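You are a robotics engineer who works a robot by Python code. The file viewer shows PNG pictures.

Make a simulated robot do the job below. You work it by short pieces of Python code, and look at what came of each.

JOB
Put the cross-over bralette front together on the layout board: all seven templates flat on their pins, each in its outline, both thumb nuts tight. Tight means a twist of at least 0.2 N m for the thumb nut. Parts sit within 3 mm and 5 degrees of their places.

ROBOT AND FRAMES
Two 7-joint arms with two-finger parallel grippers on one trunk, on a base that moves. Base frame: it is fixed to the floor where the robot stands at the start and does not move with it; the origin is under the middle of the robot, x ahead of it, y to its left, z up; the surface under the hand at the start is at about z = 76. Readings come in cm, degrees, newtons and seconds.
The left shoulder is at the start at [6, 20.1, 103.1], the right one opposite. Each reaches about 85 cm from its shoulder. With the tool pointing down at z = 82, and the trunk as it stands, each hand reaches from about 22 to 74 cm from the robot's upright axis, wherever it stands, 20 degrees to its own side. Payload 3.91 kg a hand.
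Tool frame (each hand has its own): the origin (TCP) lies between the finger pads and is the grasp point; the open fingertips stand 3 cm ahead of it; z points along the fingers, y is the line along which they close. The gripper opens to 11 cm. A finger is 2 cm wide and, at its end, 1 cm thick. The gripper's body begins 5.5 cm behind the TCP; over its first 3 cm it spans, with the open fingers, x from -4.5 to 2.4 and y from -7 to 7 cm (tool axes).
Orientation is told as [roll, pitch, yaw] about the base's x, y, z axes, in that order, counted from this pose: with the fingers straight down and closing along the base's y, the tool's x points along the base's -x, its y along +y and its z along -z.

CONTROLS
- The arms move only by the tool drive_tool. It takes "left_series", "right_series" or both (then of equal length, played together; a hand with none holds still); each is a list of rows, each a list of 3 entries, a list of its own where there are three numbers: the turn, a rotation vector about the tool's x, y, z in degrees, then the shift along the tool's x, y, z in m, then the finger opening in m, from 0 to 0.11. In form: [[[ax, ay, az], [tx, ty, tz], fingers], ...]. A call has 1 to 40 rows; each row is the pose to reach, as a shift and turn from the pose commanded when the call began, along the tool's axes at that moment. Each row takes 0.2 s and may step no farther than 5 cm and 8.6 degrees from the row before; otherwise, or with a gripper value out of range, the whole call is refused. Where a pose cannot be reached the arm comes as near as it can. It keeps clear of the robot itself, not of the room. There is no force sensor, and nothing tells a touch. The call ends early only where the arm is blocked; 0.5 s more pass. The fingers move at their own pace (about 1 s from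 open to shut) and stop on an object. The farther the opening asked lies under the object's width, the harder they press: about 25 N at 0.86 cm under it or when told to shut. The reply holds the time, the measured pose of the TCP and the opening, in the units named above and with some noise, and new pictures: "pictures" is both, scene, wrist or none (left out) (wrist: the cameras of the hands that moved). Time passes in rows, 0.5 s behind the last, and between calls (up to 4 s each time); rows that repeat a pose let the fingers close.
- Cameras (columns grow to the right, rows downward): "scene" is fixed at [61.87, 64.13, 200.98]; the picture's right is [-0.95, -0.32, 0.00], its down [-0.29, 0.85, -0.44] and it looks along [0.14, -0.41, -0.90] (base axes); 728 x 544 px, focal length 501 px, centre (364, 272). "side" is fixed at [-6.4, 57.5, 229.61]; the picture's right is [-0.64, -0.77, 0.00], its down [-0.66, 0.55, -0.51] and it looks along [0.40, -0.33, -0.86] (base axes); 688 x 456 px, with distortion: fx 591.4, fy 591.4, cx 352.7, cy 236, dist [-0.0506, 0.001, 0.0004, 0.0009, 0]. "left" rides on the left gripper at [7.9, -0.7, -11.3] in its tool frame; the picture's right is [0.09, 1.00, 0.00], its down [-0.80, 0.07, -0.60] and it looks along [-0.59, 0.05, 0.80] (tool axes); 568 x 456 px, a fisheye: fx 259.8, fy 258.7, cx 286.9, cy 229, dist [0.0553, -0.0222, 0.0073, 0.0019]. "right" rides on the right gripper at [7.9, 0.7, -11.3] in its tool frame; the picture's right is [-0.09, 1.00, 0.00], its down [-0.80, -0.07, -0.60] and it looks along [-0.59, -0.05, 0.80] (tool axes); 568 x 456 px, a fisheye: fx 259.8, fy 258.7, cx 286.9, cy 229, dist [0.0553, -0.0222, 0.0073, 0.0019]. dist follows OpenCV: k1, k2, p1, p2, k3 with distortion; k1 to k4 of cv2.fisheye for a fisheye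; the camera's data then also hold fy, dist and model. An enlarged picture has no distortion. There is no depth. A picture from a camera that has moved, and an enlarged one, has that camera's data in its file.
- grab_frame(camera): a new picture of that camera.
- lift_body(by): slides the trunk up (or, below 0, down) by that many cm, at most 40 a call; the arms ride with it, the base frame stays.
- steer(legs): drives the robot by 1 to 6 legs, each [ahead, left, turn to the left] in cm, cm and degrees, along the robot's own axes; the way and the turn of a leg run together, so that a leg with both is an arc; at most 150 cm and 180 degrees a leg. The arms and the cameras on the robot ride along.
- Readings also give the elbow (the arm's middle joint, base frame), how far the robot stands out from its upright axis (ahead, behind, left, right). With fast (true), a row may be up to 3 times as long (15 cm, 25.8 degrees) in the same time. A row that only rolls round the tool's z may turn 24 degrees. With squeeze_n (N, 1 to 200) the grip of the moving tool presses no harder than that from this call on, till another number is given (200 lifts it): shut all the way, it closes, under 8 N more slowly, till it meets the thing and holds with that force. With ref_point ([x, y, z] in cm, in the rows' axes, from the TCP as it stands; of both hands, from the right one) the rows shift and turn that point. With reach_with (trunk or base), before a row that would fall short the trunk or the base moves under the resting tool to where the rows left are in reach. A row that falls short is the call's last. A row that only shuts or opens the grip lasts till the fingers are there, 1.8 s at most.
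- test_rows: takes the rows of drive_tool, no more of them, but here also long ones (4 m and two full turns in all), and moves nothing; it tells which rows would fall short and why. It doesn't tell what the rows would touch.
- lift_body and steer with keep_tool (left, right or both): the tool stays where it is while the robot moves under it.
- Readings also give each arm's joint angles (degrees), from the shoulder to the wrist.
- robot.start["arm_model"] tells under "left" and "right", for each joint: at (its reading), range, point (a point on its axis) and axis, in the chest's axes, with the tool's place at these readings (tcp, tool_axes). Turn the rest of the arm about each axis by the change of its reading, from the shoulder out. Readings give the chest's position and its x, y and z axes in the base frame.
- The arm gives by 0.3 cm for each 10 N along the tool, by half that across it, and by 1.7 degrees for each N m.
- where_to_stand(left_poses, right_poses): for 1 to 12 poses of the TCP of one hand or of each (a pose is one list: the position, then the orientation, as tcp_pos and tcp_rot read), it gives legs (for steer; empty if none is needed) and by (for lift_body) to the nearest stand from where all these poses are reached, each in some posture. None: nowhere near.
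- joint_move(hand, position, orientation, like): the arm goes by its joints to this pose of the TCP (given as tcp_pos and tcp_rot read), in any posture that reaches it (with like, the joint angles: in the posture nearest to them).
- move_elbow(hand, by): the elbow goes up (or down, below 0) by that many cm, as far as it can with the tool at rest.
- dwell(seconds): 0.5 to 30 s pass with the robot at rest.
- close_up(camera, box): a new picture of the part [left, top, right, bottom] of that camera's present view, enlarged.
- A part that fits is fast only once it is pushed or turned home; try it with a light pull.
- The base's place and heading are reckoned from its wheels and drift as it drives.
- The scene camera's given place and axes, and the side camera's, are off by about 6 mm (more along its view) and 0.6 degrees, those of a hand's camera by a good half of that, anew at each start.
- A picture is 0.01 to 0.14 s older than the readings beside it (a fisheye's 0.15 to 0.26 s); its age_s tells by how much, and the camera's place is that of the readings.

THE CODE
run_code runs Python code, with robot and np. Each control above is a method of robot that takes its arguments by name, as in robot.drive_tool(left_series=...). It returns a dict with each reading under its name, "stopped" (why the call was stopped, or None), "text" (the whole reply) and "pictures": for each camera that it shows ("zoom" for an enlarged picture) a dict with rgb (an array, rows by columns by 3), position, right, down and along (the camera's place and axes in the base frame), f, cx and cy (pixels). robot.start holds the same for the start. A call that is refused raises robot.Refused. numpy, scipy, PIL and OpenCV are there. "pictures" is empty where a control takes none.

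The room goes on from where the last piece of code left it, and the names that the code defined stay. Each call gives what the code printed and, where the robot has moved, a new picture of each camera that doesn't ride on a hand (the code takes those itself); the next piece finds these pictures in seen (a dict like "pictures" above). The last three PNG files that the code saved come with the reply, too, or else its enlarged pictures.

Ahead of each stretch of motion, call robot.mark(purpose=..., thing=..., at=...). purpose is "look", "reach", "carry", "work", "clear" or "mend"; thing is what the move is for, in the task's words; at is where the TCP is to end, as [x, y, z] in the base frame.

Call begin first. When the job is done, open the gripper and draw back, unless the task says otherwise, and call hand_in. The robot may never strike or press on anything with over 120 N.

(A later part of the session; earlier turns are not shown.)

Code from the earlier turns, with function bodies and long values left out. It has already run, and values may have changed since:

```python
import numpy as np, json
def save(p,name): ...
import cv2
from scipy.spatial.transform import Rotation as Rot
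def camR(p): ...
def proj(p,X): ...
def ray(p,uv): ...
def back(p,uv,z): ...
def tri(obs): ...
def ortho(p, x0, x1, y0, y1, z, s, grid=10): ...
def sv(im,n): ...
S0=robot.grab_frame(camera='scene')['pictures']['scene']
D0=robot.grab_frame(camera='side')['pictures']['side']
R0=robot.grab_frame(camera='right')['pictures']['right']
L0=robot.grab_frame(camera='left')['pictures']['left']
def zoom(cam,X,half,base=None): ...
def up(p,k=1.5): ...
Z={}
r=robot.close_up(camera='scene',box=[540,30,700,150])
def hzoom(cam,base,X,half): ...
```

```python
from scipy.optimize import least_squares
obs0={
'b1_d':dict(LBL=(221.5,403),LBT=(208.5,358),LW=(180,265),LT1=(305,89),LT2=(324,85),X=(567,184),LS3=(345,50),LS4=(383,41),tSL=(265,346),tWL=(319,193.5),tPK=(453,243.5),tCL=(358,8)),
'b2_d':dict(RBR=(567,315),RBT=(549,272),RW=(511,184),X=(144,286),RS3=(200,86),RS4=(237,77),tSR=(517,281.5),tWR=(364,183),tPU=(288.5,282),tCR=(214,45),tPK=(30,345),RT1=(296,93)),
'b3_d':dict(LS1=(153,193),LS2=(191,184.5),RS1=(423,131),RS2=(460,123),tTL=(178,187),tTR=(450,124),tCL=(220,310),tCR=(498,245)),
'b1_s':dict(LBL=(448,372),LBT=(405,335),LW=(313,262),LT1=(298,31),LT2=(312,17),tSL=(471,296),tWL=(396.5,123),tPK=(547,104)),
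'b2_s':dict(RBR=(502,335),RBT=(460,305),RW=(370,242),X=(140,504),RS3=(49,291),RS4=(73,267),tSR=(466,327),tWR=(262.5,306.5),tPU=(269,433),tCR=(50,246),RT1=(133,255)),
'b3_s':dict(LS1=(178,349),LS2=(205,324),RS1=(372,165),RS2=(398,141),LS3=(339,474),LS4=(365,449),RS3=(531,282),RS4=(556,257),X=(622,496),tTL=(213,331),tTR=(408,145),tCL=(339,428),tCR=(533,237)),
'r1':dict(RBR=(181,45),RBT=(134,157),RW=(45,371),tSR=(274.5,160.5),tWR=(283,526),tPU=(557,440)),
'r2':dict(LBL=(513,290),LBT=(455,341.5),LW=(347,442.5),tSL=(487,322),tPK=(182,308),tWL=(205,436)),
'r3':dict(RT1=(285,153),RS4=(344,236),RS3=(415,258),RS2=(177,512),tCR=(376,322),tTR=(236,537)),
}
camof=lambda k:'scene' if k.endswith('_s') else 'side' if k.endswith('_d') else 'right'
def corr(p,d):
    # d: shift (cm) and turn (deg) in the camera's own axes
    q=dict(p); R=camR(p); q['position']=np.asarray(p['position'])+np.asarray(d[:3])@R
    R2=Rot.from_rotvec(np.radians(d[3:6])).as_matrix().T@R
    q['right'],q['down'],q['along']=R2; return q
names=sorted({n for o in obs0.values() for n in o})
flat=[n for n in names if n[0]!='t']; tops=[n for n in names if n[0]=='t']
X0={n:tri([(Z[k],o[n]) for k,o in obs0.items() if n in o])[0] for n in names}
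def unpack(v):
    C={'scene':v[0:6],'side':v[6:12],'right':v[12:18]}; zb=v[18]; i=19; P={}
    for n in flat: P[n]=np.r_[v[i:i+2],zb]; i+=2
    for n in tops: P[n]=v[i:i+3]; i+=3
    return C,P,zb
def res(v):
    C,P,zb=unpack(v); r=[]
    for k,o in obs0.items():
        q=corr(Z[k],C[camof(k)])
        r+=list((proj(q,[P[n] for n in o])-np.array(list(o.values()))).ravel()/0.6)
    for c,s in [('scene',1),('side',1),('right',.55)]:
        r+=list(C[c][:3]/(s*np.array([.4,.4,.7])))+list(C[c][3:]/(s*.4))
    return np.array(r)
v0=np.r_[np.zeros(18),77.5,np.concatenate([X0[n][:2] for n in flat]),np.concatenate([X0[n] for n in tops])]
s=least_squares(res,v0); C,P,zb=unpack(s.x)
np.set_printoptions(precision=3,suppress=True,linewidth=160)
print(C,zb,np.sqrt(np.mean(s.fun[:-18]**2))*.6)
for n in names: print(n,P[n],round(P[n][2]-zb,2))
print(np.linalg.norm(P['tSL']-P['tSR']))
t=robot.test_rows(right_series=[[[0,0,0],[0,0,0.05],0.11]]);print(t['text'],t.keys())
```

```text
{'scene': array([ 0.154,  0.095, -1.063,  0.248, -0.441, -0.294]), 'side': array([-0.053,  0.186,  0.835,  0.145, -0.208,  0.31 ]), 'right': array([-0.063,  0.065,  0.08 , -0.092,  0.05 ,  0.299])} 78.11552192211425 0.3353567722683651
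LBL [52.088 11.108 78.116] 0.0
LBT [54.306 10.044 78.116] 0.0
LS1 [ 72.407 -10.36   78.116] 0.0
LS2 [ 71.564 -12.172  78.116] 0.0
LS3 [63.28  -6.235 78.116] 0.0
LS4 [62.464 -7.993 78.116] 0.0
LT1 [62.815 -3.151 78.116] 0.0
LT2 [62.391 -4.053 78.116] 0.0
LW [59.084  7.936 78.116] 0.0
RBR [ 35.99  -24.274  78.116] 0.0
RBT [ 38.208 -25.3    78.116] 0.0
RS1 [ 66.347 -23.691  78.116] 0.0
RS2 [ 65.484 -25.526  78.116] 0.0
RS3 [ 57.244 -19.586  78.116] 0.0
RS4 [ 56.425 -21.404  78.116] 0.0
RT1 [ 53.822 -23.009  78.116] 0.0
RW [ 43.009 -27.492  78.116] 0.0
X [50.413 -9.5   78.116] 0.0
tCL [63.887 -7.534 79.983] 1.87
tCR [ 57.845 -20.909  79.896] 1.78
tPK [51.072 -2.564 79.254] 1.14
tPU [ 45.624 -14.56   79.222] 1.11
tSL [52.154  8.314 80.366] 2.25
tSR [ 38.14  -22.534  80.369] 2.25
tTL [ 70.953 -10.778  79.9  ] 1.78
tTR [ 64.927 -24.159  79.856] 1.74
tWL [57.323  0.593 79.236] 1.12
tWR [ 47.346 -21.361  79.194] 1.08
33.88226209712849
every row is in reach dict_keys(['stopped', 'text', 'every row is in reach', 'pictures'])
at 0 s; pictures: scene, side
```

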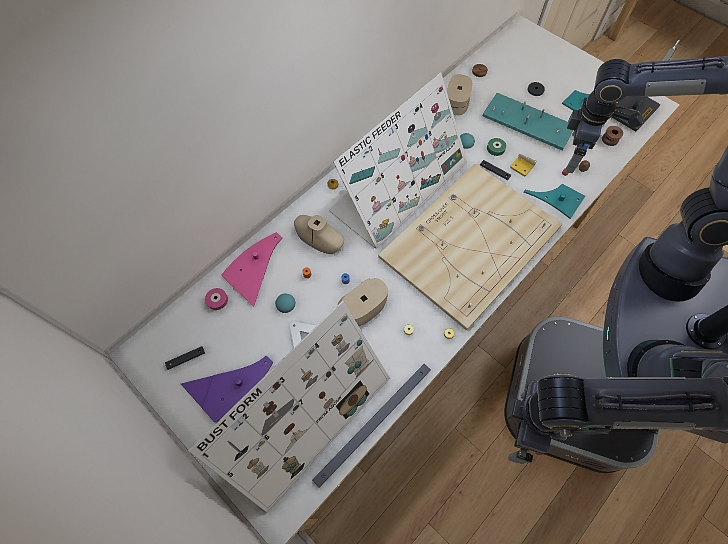

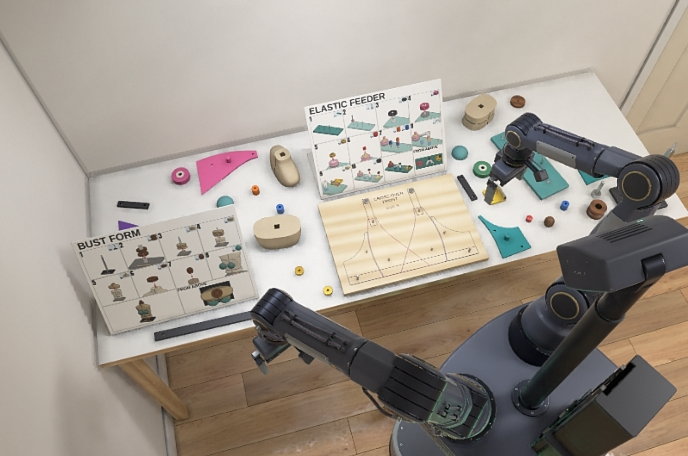

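```python
cal=dict(C)
def cz(k): return corr(Z[k],cal[camof(k)])
O=(P['tSL']+P['tSR'])/2; ea=P['tSL']-P['tSR']; ea[2]=0; ea/=np.linalg.norm(ea); eb=np.array([ea[1],-ea[0],0]); O[2]=zb
TH=np.degrees(np.arctan2(eb[1],eb[0])); print(O,TH)
def toB(X): X=np.asarray(X,float)-O; return np.stack([X@eb,X@ea,X[...,2]],-1)
def frB(b): b=np.asarray(b,float); return O+b[...,0:1]*eb+b[...,1:2]*ea+b[...,2:3]*np.array([0,0,1.])
for n in names: print(n,toB(P[n]))
def orth2(p,c,ang,hx,hy,s,tick=1):
    # picture centred on c; up = direction ang (deg), left = ang+90
    a=np.radians(ang); e1=np.array([np.cos(a),np.sin(a),0]); e2=np.array([-np.sin(a),np.cos(a),0])
    H=int(2*hx*s)+1; W=int(2*hy*s)+1
    yy,xx=np.meshgrid(hy-np.arange(W)/s,hx-np.arange(H)/s)
    X=np.asarray(c,float)+xx.reshape(-1,1)*e1+yy.reshape(-1,1)*e2
    uv=proj(p,X).astype(np.float32)
    im=cv2.remap(np.asarray(p['rgb']).astype('uint8'),uv[:,0].reshape(H,W),uv[:,1].reshape(H,W),cv2.INTER_CUBIC)
    f=lambda u,v: np.asarray(c,float)+(hx-v/s)*e1+(hy-u/s)*e2
    return im,f
Z['w1_d']=zoom('side',[34,-35,77],57); Z['w1_s']=zoom('scene',[34,-35,77],61)
Z['r_w1']=hzoom('right',R0,[34,-35,77],62)
sv(up(Z['w1_d']),'a.png');sv(up(Z['w1_s']),'b.png');sv(up(Z['r_w1']),'c.png')
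```

```text
[45.147 -7.11  78.116] -24.431443204098507
LBL [-1.216 19.458  0.   ]
LBT [ 1.244 19.406  0.   ]
LS1 [26.163  8.316  0.   ]
LS2 [26.145  6.317  0.   ]
LS3 [16.148  8.296  0.   ]
LS4 [16.132  6.359  0.   ]
LT1 [14.448 10.912  0.   ]
LT2 [14.435  9.915  0.   ]
LW [ 6.465 19.463  0.   ]
RBR [ -1.238 -19.414   0.   ]
RBT [  1.206 -19.431   0.   ]
RS1 [26.159 -6.328  0.   ]
RS2 [26.132 -8.355  0.   ]
RS3 [16.173 -6.355  0.   ]
RS4 [16.18 -8.35  0.  ]
RT1 [ 14.473 -10.887   0.   ]
RW [  6.484 -19.442   0.   ]
X [5.783 0.002 0.   ]
tCL [17.238  7.365  1.867]
tCR [17.269 -7.311  1.78 ]
tPK [3.514 6.59  1.138]
tPU [ 3.516 -6.586  1.106]
tSL [-0.    16.941  2.251]
tSR [ -0.    -16.941   2.253]
tTL [25.012  7.334  1.784]
tTR [25.06  -7.341  1.74 ]
tWL [ 7.899 12.049  1.12 ]
tWR [  7.897 -12.066   1.079]
at 0 s; pictures: a.png, b.png, c.png
```

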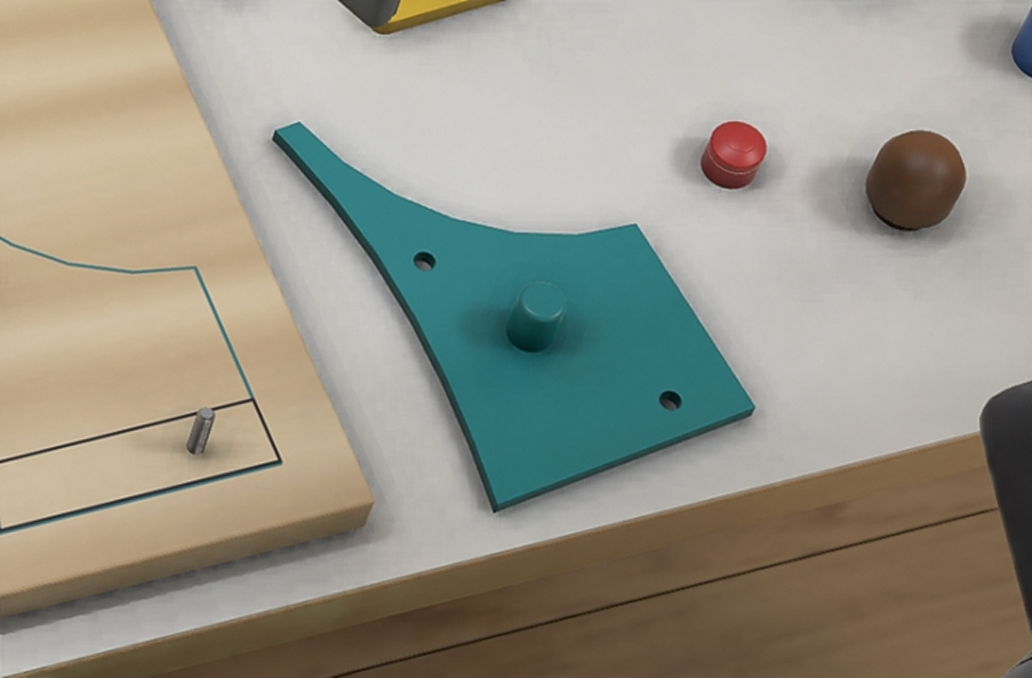

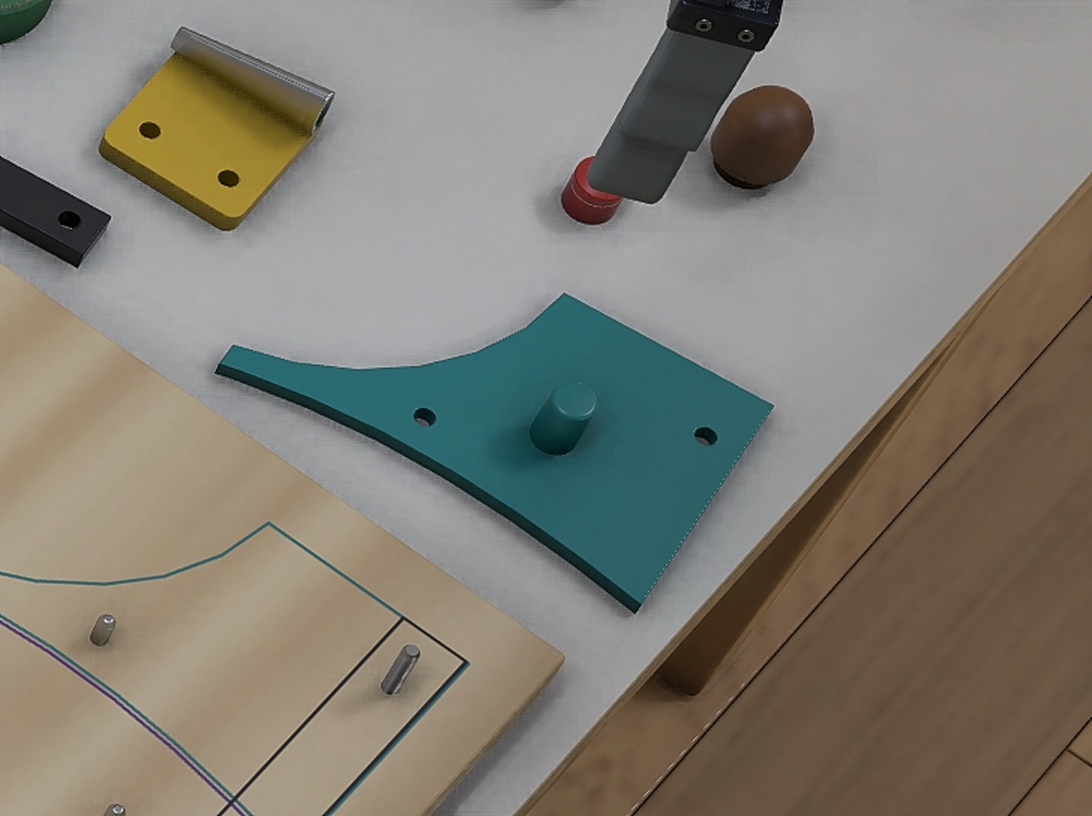

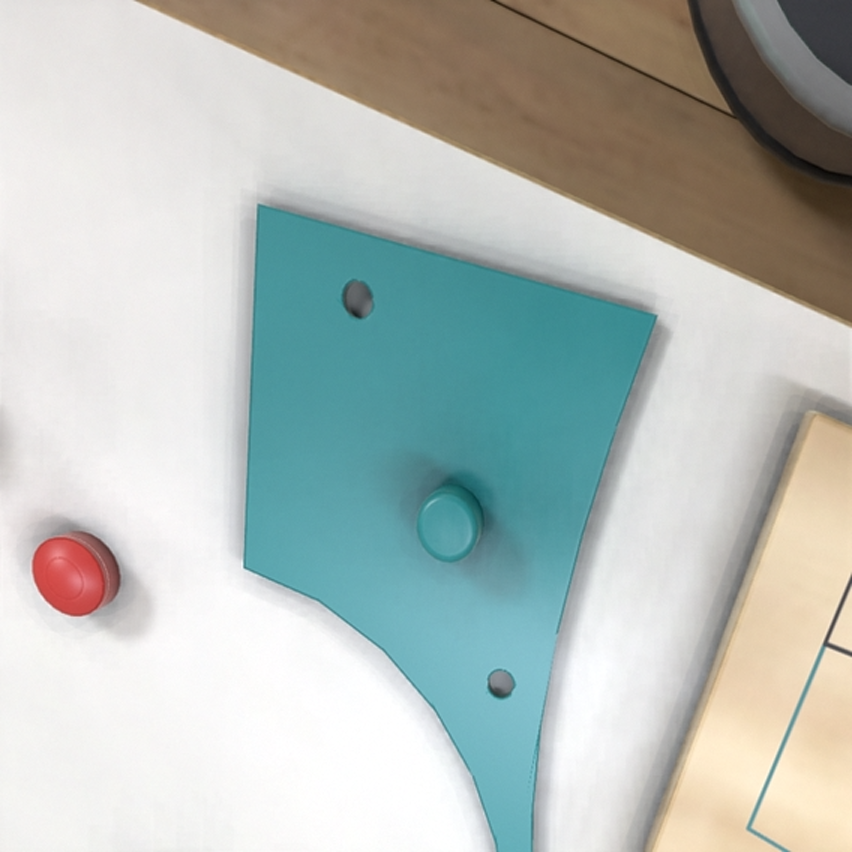

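```python
def T3(**kw):
    return tri([(cz(k),(np.array(v,float)+.5)/1.5-.5) for k,v in kw.items()])
W1={}
W1['hS']=T3(w1_d=(670,400),w1_s=(706,436),r_w1=(358,299))
W1['hW']=T3(w1_d=(424,261),w1_s=(424.5,417),r_w1=(501,683.5))
W1['knob']=T3(w1_d=(543,302),w1_s=(575,402),r_w1=(447.5,526))
W1['BR']=T3(w1_d=(755,408),w1_s=(773,406),r_w1=(258,205))
W1['W']=T3(w1_d=(636,224),w1_s=(564,293),r_w1=(244,568))
W1['BL']=T3(w1_d=(497,504),w1_s=(641,602),r_w1=(656,315))
W1['BLb']=T3(w1_d=(494,512),w1_s=(635,613))
W1['tipb']=T3(w1_d=(272,140),w1_s=(215,373))
W1['tipt']=T3(w1_d=(274,130),w1_s=(220,363))
for k,v in W1.items(): print(k,v[0],np.round(v[1],3))
print(np.linalg.norm(W1['hS'][0]-W1['hW'][0]),np.hypot(7.9,16.94-12.06))
im,f=orth2(cz('r_w1'),W1['knob'][0]*[1,1,0]+[0,0,W1['hS'][0][2]],0,7,7,60); sv(im,'a.png')
im,f=orth2(cz('r1'),frB([0,-16.94,2.25]),TH,2,2,100); im2,f=orth2(cz('r1'),frB([7.9,-12.06,1.1]),TH,2,2,100); sv(np.hstack([im,im2]),'b.png')
# signs and pole
cs=corr(S0,cal['scene']); cd=corr(D0,cal['side'])
for n,a,b in [('bust TR',(343,301),(233,204)),('bust TL',(189,449),(72,242)),('bust BR',(389,377),(258,298)),('bust BL',(265,511),(110,335)),('el TL',(333,162),(305,107)),('el TR',(441,73),(442,79)),('el BL',(376,248),(322,198)),('el BR',(465,165),(445,171)),('pole',(678,41),(672,150)),('tblFL',(289,543),(98,366)),('tblFR',(679,104),(688,213))]:
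    X,e=tri([(cs,a),(cd,b)]); print(n,X,toB(X),np.round(e,2))
```

```text
hS [ 29.718 -36.626  76.844] [0.022 0.017 0.037]
hW [ 38.704 -34.39   76.756] [0.03  0.017 0.043]
knob [ 34.491 -35.028  78.757] [0.023 0.011 0.033]
BR [ 27.752 -38.638  76.731] [0.017 0.026 0.023]
W [ 35.134 -40.984  76.747] [0.017 0.01  0.025]
BL [ 30.713 -29.377  76.797] [0.045 0.052 0.05 ]
BLb [ 30.721 -29.359  76.226] [0.003 0.003]
tipb [ 45.615 -34.305  76.206] [0.009 0.009]
tipt [ 45.623 -34.238  76.882] [0.002 0.002]
9.260473996500545 9.285709450548193
bust TR [ 79.883  27.042 102.779] [17.5   45.461 24.663] [0.06 0.06]
bust TL [ 97.137  64.78  102.001] [17.6   86.956 23.886] [0.03 0.03]
bust BR [66.52  32.958 76.274] [ 2.887 45.32  -1.841] [0.29 0.29]
bust BL [83.733 71.292 75.898] [ 2.703 87.341 -2.218] [0.23 0.23]
el TL [ 95.549  -8.047 101.622] [46.276 19.994 23.507] [0.1 0.1]
el TR [ 78.14  -46.339 101.735] [ 46.264 -22.07   23.619] [0.07 0.07]
el BL [81.617 -1.707 76.454] [30.969 20.003 -1.662] [0.21 0.21]
el BR [ 64.812 -39.042  75.892] [ 31.111 -20.939  -2.223] [0.14 0.14]
pole [ 17.891 -76.636 103.223] [  3.941 -74.573  25.107] [1.02 1.02]
tblFL [75.4   76.255 80.475] [-6.936 88.413  2.359] [1.47 1.47]
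tblFR [  4.279 -84.734  77.627] [ -5.103 -87.576  -0.489] [0.06 0.06]
at 0 s; pictures: a.png, b.png
```

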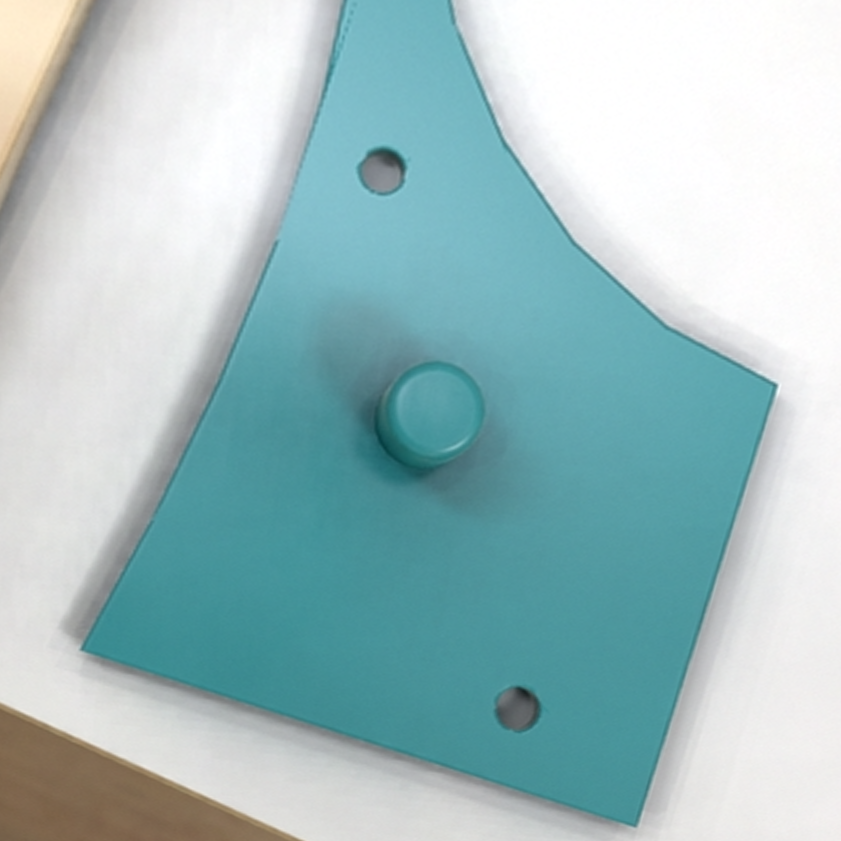

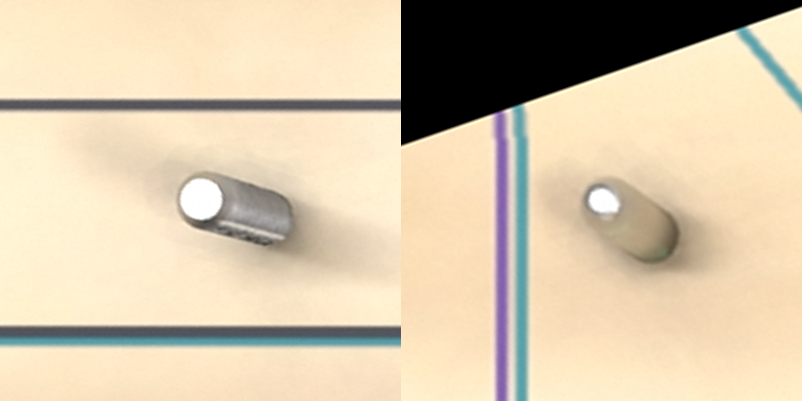

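```python
r=robot.close_up(camera='scene',box=[570,220,728,400]);Z['tr_s']=r['pictures']['zoom'];save(Z['tr_s'],'a.png')
r=robot.close_up(camera='side',box=[380,290,620,456]);Z['tr_d']=r['pictures']['zoom'];save(Z['tr_d'],'b.png')
r=robot.close_up(camera='right',box=[270,0,470,100]);Z['tr_r']=r['pictures']['zoom'];save(Z['tr_r'],'c.png')
```

```text
at 0 s; pictures: a.png, b.png, c.png
```

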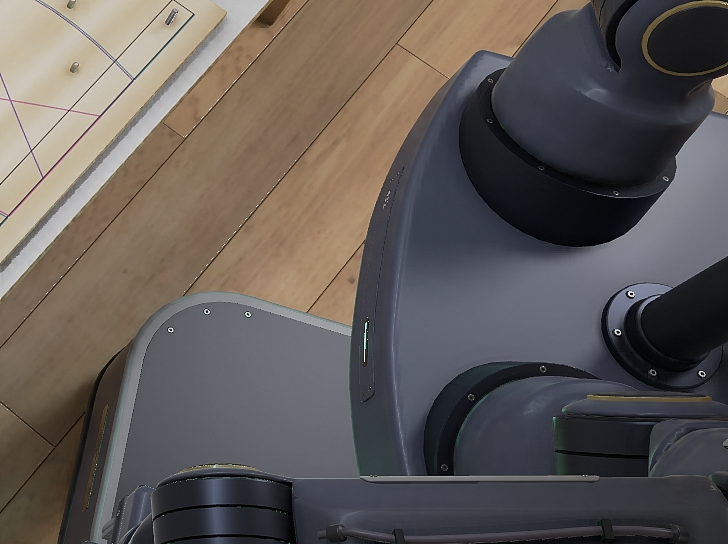

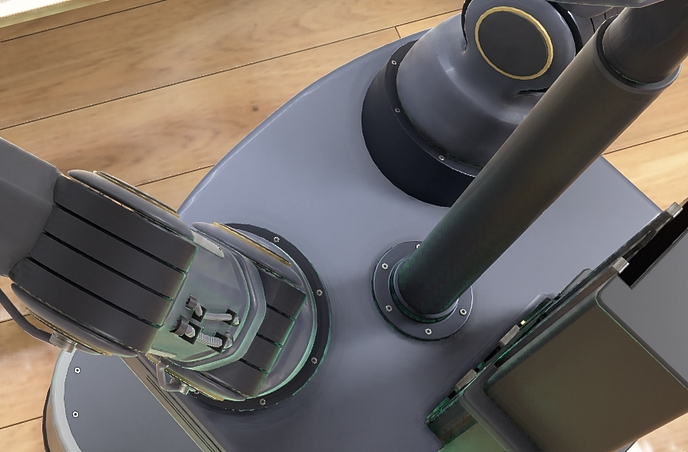

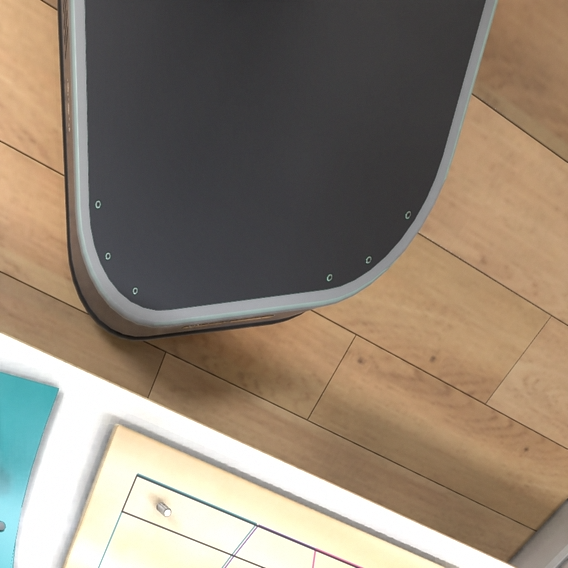

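```python
ts,td=cz('tr_s'),cz('tr_d'); tr=corr(Z['tr_r'],cal['right'])
print('mast screw',tri([(ts,(631,294)),(td,(417,246))]),tri([(ts,(618,332)),(td,(385,266))]),tri([(ts,(653,373)),(td,(389,309))]))
for a,b in [((170,330),(135,291)),((206,311),(108,256)),((248,314),(98,204))]: print('base',tri([(ts,a),(tr,b)]))
for zz in (80,84): 
    print(zz,back(td,[(178,212),(230,150),(300,92),(370,50),(430,28),(610,160)],zz)[:,:2].tolist())
for zz in (70,74,78): print(zz,back(ts,[(350,360),(370,230),(420,115),(480,50),(357,470)],zz)[:,:2].round(1).tolist())
print('led',back(ts,[(366,345)],78))
print(back(tr,[(70,250),(130,338),(290,320),(440,190)],15))
print(robot.where_to_stand(left_poses=[[101,46,80,0,0,-117]],right_poses=[[112,12,80,0,0,-114]])['text'])
```

```text
mast screw (array([ 0.428, -2.602, 87.821]), [0.032688948282332285, 0.0326889482823438]) (array([ 1.055,  0.878, 87.503]), [0.02234548448789115, 0.022345484487886556]) (array([-1.786,  3.45 , 87.396]), [0.02918705221321546, 0.02918705221322451])
base (array([ 20.085, -16.03 ,  25.523]), [0.017463129699830222, 0.017463129699829754])
base (array([ 16.354, -19.843,  25.725]), [0.019854837117292443, 0.019854837117300732])
base (array([ 11.466, -21.125,  25.758]), [0.02553492382815569, 0.02553492382816795])
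80 [[17.825494172587263, 9.33686430199193], [19.07805519717507, 0.9959387583904302], [18.91999743717805, -8.783719438342743], [17.536944351181674, -17.628848221877988], [15.256739792415818, -24.210714391554674], [-5.584748079766489, -26.97570705462742]]
84 [[17.180740386625413, 10.62810608974393], [18.399629937219085, 2.5114021625070393], [18.245821102145356, -7.0053582590449395], [16.899947391128304, -15.612711382981018], [14.681039525293684, -22.01764315088829], [-5.600185331265753, -24.70830699746344]]
70 [[14.6, 1.8], [14.5, -11.8], [11.4, -25.9], [6.6, -35.3], [12.7, 11.9]]
74 [[16.0, 3.7], [15.9, -9.5], [12.9, -23.1], [8.2, -32.3], [14.2, 13.5]]
78 [[17.4, 5.6], [17.3, -7.2], [14.4, -20.4], [9.9, -29.2], [15.6, 15.1]]
led [[16.313  3.823 78.   ]]
[[ 13.374 -24.256  15.   ]
 [ 24.336 -14.926  15.   ]
 [ 24.507  10.824  15.   ]
 [ 12.279  29.073  15.   ]]
legs: [[52.5, 22.5, 0.0], [0.0, 0.0, 15.0]]
by: 10.0
at 0 s; pictures: scene, side
```

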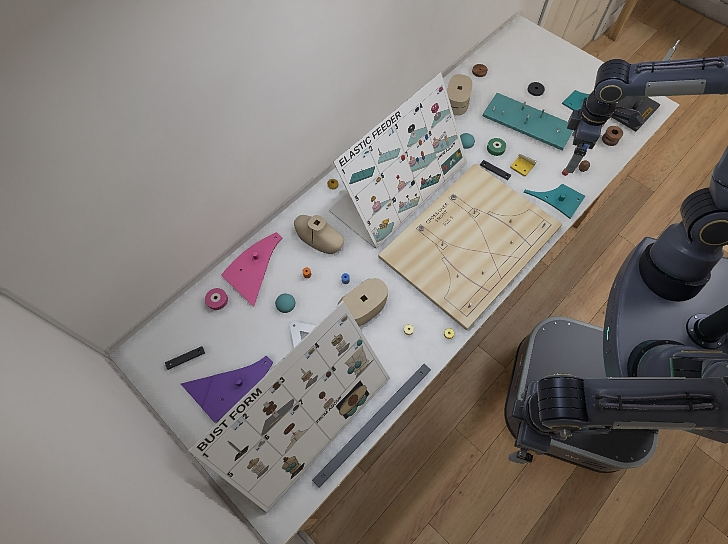

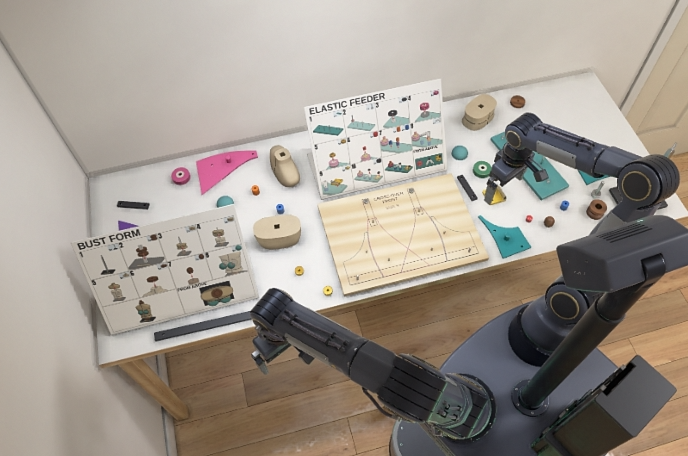

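```python
Z['r_w2']=hzoom('right',R0,[33,-77,77],30)
Z['w2_s']=zoom('scene',[33,-74,77],61);Z['w2_d']=zoom('side',[28,-74,77],57)
sv(up(Z['r_w2']),'a.png');sv(up(Z['w2_s']),'b.png');sv(up(Z['w2_d']),'c.png')
```

```text
at 0 s; pictures: a.png, b.png, c.png
```

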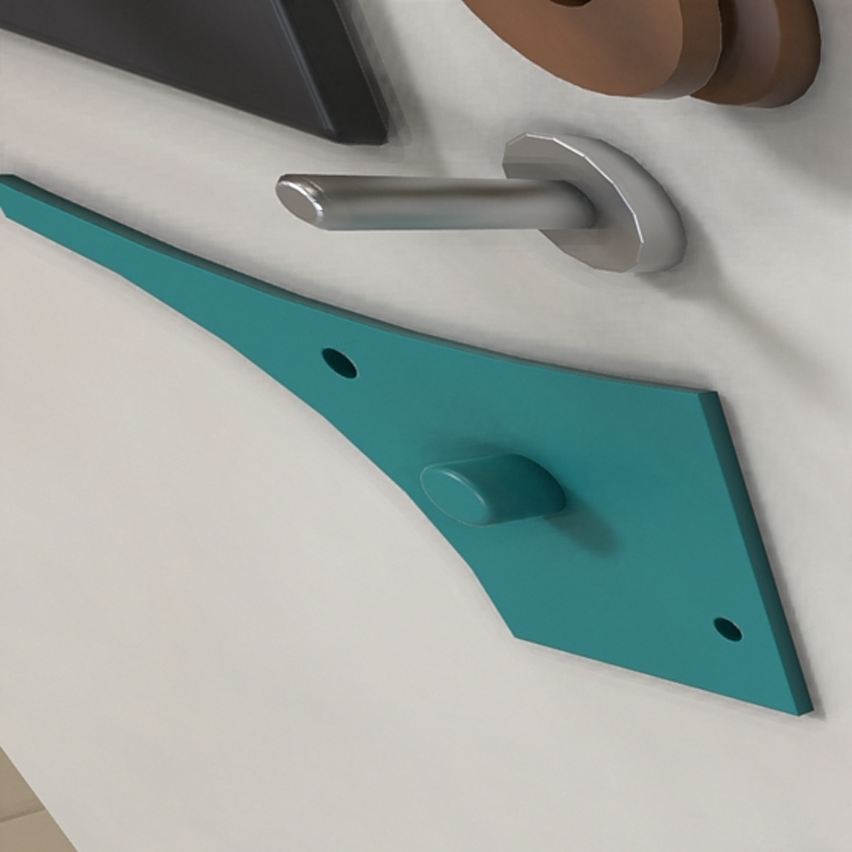

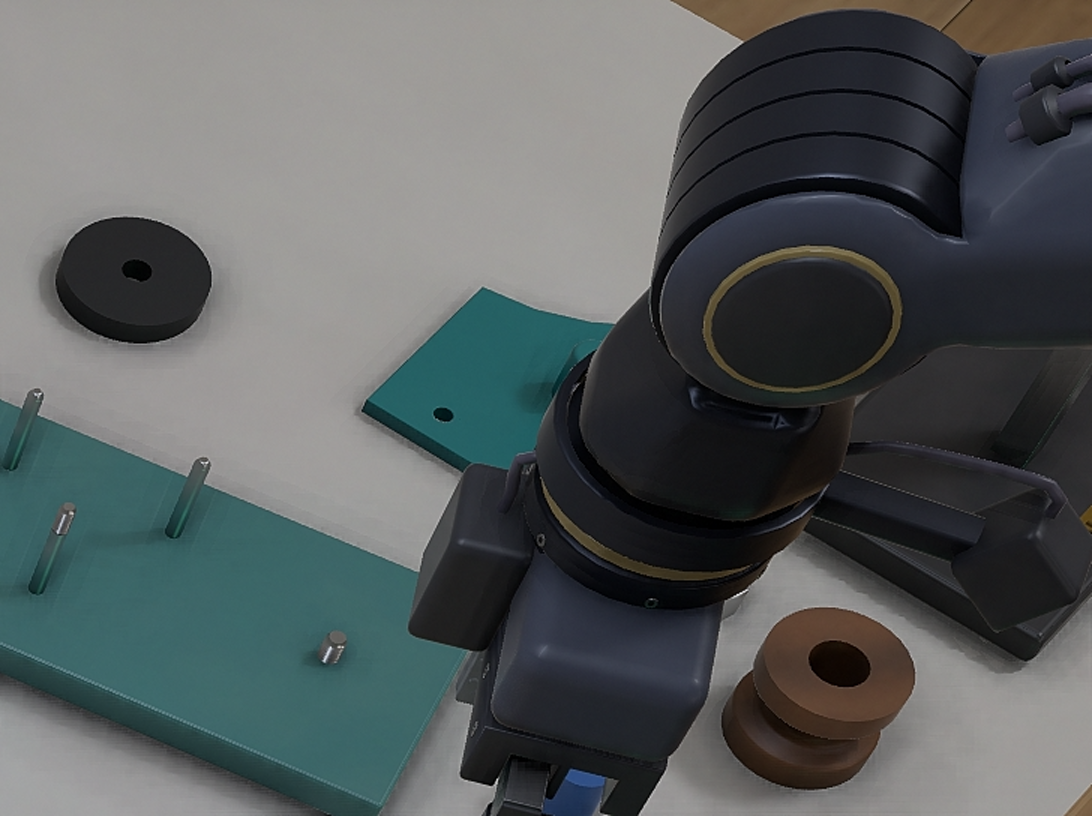

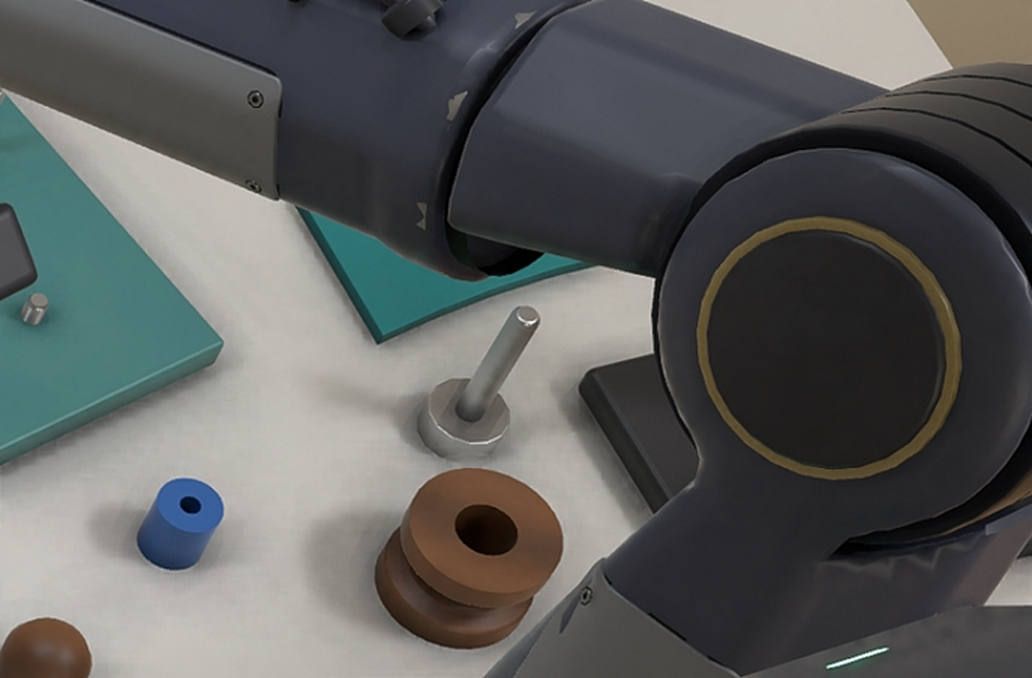

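```python
def B2(k,uv,z,s=1.5): return back(cz(k),(np.array(uv,float)+.5)/s-.5,z)[0]
ZT=76.17
print('hS',T3(r_w2=(728,629),w2_s=(443,414)));print('W',T3(r_w2=(514,637),w2_s=(483,288)));print('BL',T3(r_w2=(797,715),w2_s=(366,401)));print('BR',T3(r_w2=(699,393),w2_d=(380,334)))
print('hW',B2('r_w2',(339,363),ZT+.6),'hS',B2('r_w2',(728,629),ZT+.6),'knob',B2('r_w2',(453,494),ZT+2.6),'tip',B2('r_w2',(0,180),ZT+.6))
print('spindle top',T3(r_w2=(300,203),w2_d=(527,316)))
# pole top: vertical above its foot
print('pole foot',B2('w2_s',(1008,455),ZT+1.5))
for zz in (100,105,110,115): print(zz,back(cs,(678,41),zz),back(cd,(672,143),zz))
Z['s1_d']=zoom('side',[54.5,-39.5,77],57);Z['s1_s']=zoom('scene',[54.5,-39.5,77],61)
Z['s2_d']=zoom('side',[117,44.5,77],57);Z['s2_s']=zoom('scene',[117,44.5,77],61)
Z['n_d']=zoom('side',[60,20,77],57);Z['n_s']=zoom('scene',[60,20,77],61)
def crop(k,X,h=130,s=2):
    u,v=proj(cz(k),X)[0]; im=np.asarray(Z[k]['rgb']).astype('uint8')
    M=np.array([[s,0,h*s-u*s],[0,s,h*s-v*s]]); return cv2.warpAffine(im,M,(2*h*s,2*h*s),flags=cv2.INTER_CUBIC),(lambda a,b:(u+(a-h*s)/s,v+(b-h*s)/s))
sv(np.hstack([up(Z['s1_d'],1)[:452],up(Z['s1_s'],1)[:452]]),'a.png');sv(np.hstack([up(Z['s2_d'],1)[:452],up(Z['s2_s'],1)[:452]]),'b.png');sv(np.hstack([up(Z['n_d'],1)[:452],up(Z['n_s'],1)[:452]]),'c.png')
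```

```text
hS (array([ 37.734, -74.299,  76.495]), [0.02380056922366999, 0.023800569223648163])
W (array([ 37.318, -81.083,  76.601]), [0.01266129536379875, 0.012661295363801926])
BL (array([ 40.525, -74.144,  76.45 ]), [0.02783747469432802, 0.027837474694329414])
BR (array([ 31.623, -69.211,  77.36 ]), [0.05814803798344175, 0.058148037983430184])
hW [ 30.003 -79.145  76.77 ] hS [ 37.686 -73.95   76.77 ] knob [ 33.224 -76.481  78.77 ] tip [ 25.513 -83.897  76.77 ]
spindle top (array([ 27.434, -68.834,  83.247]), [0.0011874665269728953, 0.0011874665269972764])
pole foot [ 18.12  -77.721  77.67 ]
100 [[ 16.532 -82.96  100.   ]] [[ 19.471 -80.862 100.   ]]
105 [[ 18.741 -75.72  105.   ]] [[ 18.476 -75.495 105.   ]]
110 [[ 20.95  -68.479 110.   ]] [[ 17.481 -70.129 110.   ]]
115 [[ 23.159 -61.238 115.   ]] [[ 16.486 -64.763 115.   ]]
at 0 s; pictures: a.png, b.png, c.png
```

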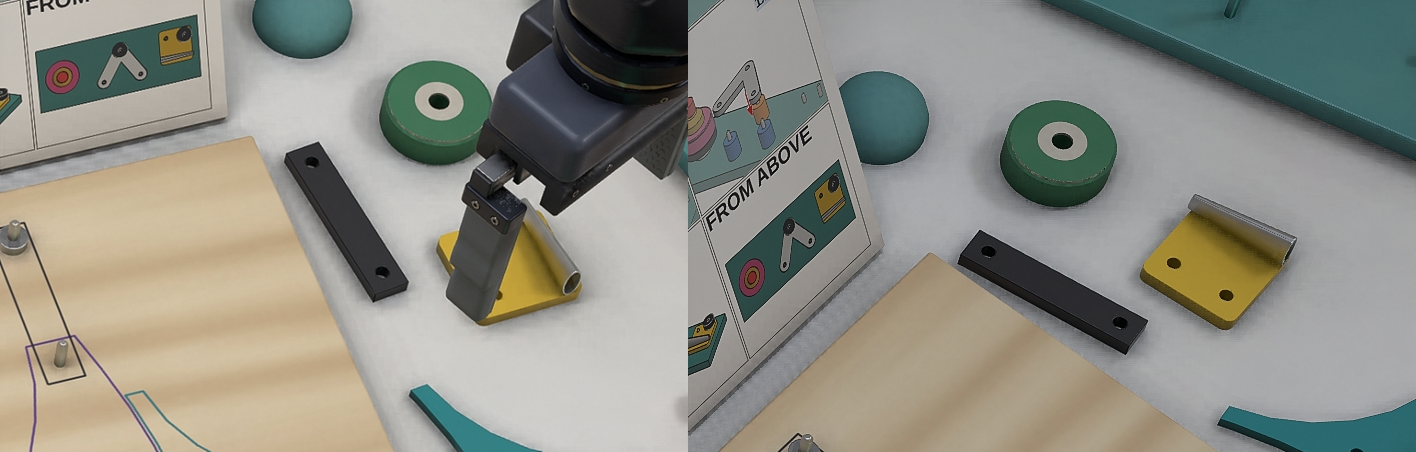

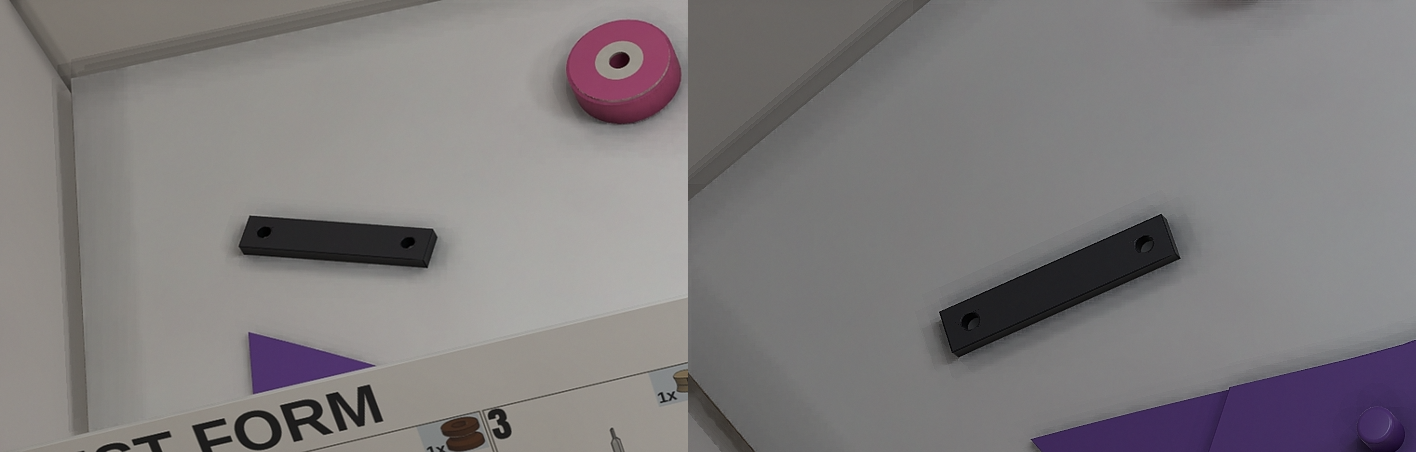

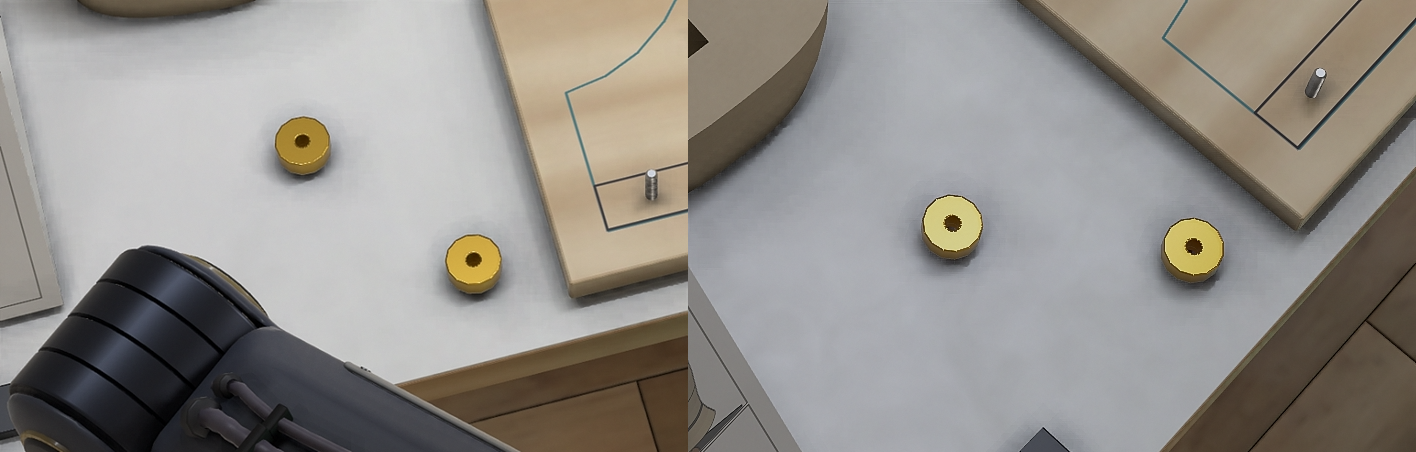

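```python
def T1(**kw): 
    X,e=tri([(cz(k),v) for k,v in kw.items()]); return X,toB(X),np.round(e,2)
print('s1',T1(s1_d=(312,162),s1_s=(988-688,251.5)),T1(s1_d=(382.5,272),s1_s=(1120-688,322.5)))
print('s1 corner top/bot',T1(s1_d=(375,293),s1_s=(1130-688,345)),T1(s1_d=(372,301),s1_s=(1126-688,353)))
print('s2',T1(s2_d=(264,232),s2_s=(970-688,321)),T1(s2_d=(408,242),s2_s=(1144-688,244)))
print('n',T1(n_d=(302.5,141),n_s=(952.5-688,223)),T1(n_d=(473.5,259.5),n_s=(1194-688,246.5)))
print('pink',T1(pink_s=(297.5,321),pink_d=(266,227.5)),T1(pink_s=(505.5,127),pink_d=(512,164)),T1(pink_s=(381.5,223),pink_d=(364,183)))
print('pink corners',T1(pink_s=(180,350),pink_d=(173,206)),T1(pink_s=(375,538),pink_d=(208,405)),T1(pink_s=(510,94),pink_d=(533,143)))
for n,uv,zz in [('h1',(336,376),.6),('h2',(597,154),.6),('knob',(430,265),2.6)]: X=B2('purp_s',uv,ZT+zz,1); print('purp',n,X,toB(X))
Z['r_n']=hzoom('right',R0,[59,18,77],22); sv(up(Z['r_n']),'a.png')
Z['l_n']=hzoom('left',L0,[57,22,77],40); sv(up(Z['l_n']),'b.png')
Z['bd_s']=zoom('scene',[66,44,77],85); sv(up(Z['bd_s']),'c.png')
```

```text
s1 (array([ 59.109, -40.657,  76.947]), array([ 26.586, -24.768,  -1.168]), array([0.02, 0.02])) (array([ 51.669, -38.403,  76.95 ]), array([ 18.881, -25.793,  -1.165]), array([0.01, 0.01]))
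s1 corner top/bot (array([ 50.907, -37.015,  77.151]), array([ 17.613, -24.845,  -0.965]), array([0.02, 0.02])) (array([ 50.929, -36.996,  76.447]), array([ 17.625, -24.819,  -1.669]), array([0.01, 0.01]))
s2 (array([120.334,  47.984,  77.169]), array([45.667, 81.259, -0.946]), array([0., 0.])) (array([114.907,  42.47 ,  77.125]), array([43.006, 73.994, -0.99 ]), array([0.02, 0.02]))
n (array([65.518, 19.154, 77.378]), array([ 7.684, 32.338, -0.737]), array([0.01, 0.01])) (array([55.22 , 16.753, 77.421]), array([-0.699, 25.893, -0.695]), array([0.01, 0.01]))
pink (array([114.843,  17.717,  76.903]), array([53.187, 51.431, -1.213]), array([0.03, 0.03])) (array([109.891,   4.873,  76.816]), array([53.991, 37.688, -1.3  ]), array([0.06, 0.06])) (array([112.573,  12.437,  78.683]), array([53.304, 45.684,  0.567]), array([0.04, 0.04]))
pink corners (array([119.384,  20.846,  76.89 ]), array([56.027, 56.158, -1.226]), array([0.05, 0.05])) (array([106.854,  26.479,  76.819]), array([42.289, 56.103, -1.296]), array([0.03, 0.03])) (array([110.459,   3.074,  76.712]), array([55.251, 36.285, -1.403]), array([0.04, 0.04]))
purp h1 [103.862  51.734  76.77 ] [29.119 77.86  -1.346]
purp h2 [97.48  39.543 76.77 ] [28.35  64.121 -1.346]
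purp knob [101.53   46.536  78.77 ] [29.146 72.163  0.654]
at 0 s; pictures: a.png, b.png, c.png
```

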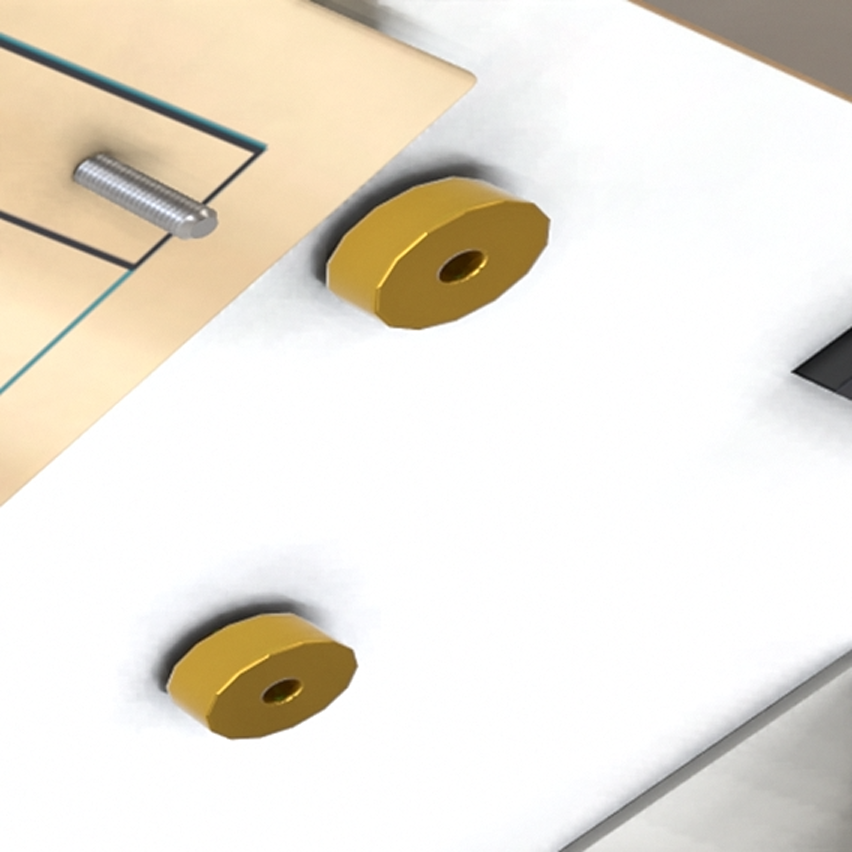

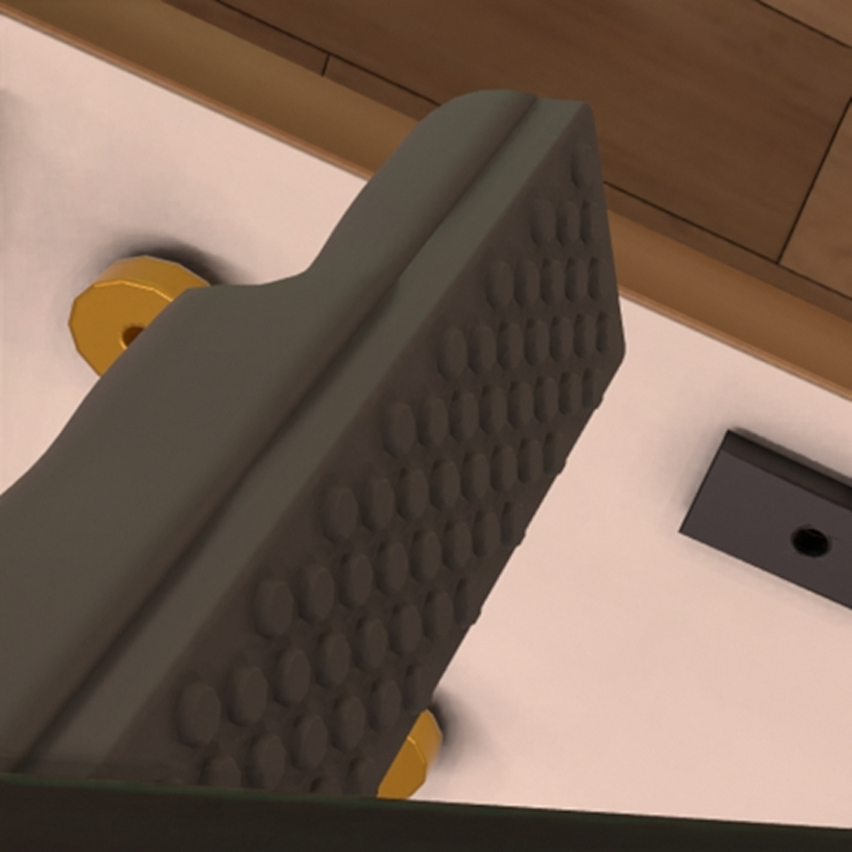

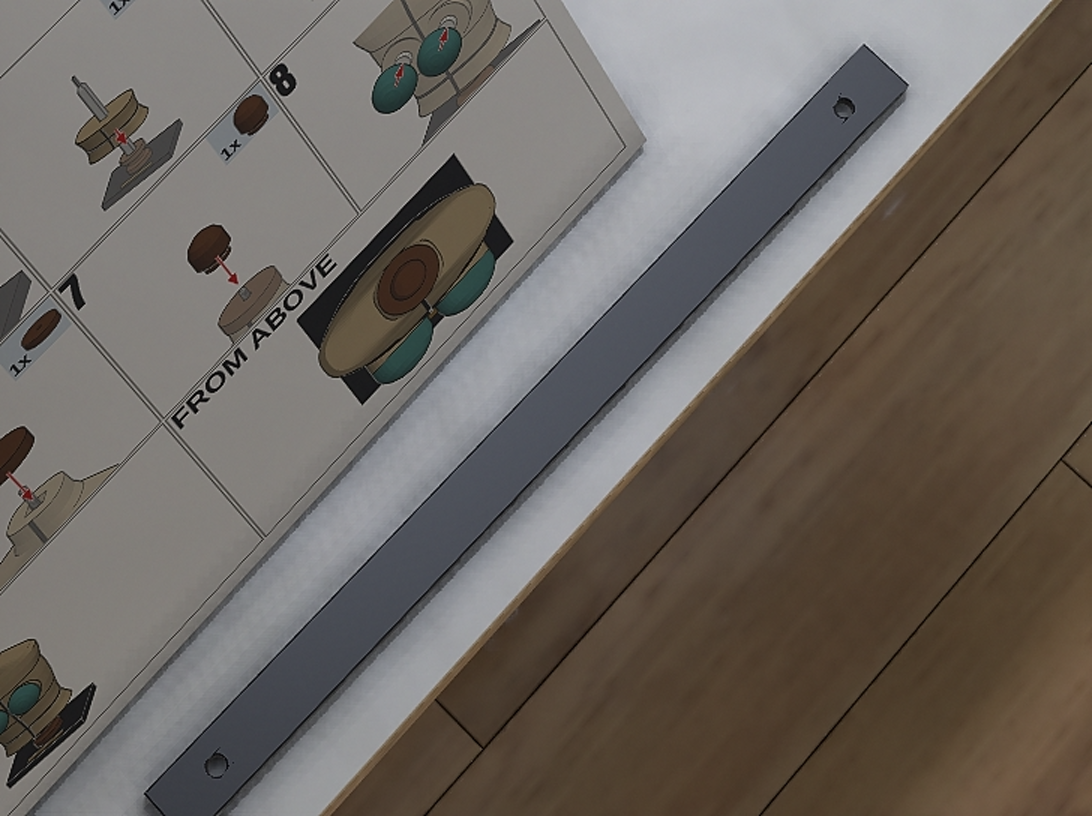

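```python
PIN={'SL':(0,16.941,2.25),'SR':(0,-16.941,2.25),'WL':(7.898,12.058,1.1),'WR':(7.898,-12.058,1.1),'PK':(3.515,6.588,1.1),'PU':(3.515,-6.588,1.1),'CL':(17.253,7.338,1.8),'CR':(17.253,-7.338,1.8),'TL':(25.036,7.338,1.8),'TR':(25.036,-7.338,1.8)}
TS=30; TB0,TB1,TA0,TA1=-4.5,31,-23,23
def inB(p):
    # camera in the board's frame (x=b, y=a, z up from the board's top)
    q=dict(p); M=np.array([eb,ea,[0,0,1.]]); q['position']=toB(p['position'])
    q['right'],q['down'],q['along']=camR(p)@M.T; return q
bb,aa=np.meshgrid(TB1-np.arange(int((TB1-TB0)*TS))/TS,TA1-np.arange(int((TA1-TA0)*TS))/TS,indexing='ij')
GP=np.stack([bb.ravel(),aa.ravel(),np.zeros(bb.size)],1)
def warpB(q,z=0):
    uv=proj(q,GP+[0,0,z]).astype(np.float32); u=uv[:,0].reshape(bb.shape); v=uv[:,1].reshape(bb.shape)
    H,W=q['rgb'].shape[:2]; m=(u>3)&(u<W-4)&(v>3)&(v<H-4)
    return cv2.remap(np.asarray(q['rgb']).astype('uint8'),u,v,cv2.INTER_CUBIC),m
def b2px(b,a): return ((TA1-a)*TS,(TB1-b)*TS)
def pinmask(q):
    m=np.zeros(bb.shape,np.uint8); o=np.asarray(q['position'])
    for n,(b,a,h) in PIN.items():
        for hh,rr in [(h+.05,.42)]+([(.65,.95)] if n[0]=='T' else []):
            t=o[2]/(o[2]-hh); e=o[:2]+(np.array([b,a])-o[:2])*t
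            cv2.line(m,tuple(int(round(x)) for x in b2px(b,a)),tuple(int(round(x)) for x in b2px(*e)),1,int(2*rr*TS))
    return m>0
def dark(im):
    g=np.log(im.astype(np.float32).mean(2)+20)
    bg=cv2.morphologyEx(cv2.GaussianBlur(g,(0,0),1),cv2.MORPH_CLOSE,np.ones((15,15),np.uint8))
    return np.clip(bg-g,0,None)
acc={}; 
for cam in ('side','scene'):
    A=np.zeros(bb.shape+(3,)); Wt=np.zeros(bb.shape)
    for b in (2,13,24):
        for a in (-14,0,14):
            z=zoom(cam,frB([b,a,0]),57 if cam=='side' else 61); q=inB(corr(z,cal[cam])); im,m=warpB(q)
            w=cv2.distanceTransform(m.astype(np.uint8),cv2.DIST_L2,3); A+=im*w[...,None]; Wt+=w
    acc[cam]=((A/np.maximum(Wt,1e-6)[...,None]).astype('uint8'),(Wt>0)&~pinmask(q))
d1,d2=dark(acc['side'][0]),dark(acc['scene'][0]); m1,m2=acc['side'][1],acc['scene'][1]
TPL=((d1*m1+d2*m2)/np.maximum(m1*1.+m2,1)).astype(np.float32)
sv(acc['side'][0],'a.png'); sv(np.clip(255-np.dstack([d1,d2,d2])*300,0,255).astype('uint8'),'b.png')
```

```text
at 0 s; pictures: a.png, b.png
```

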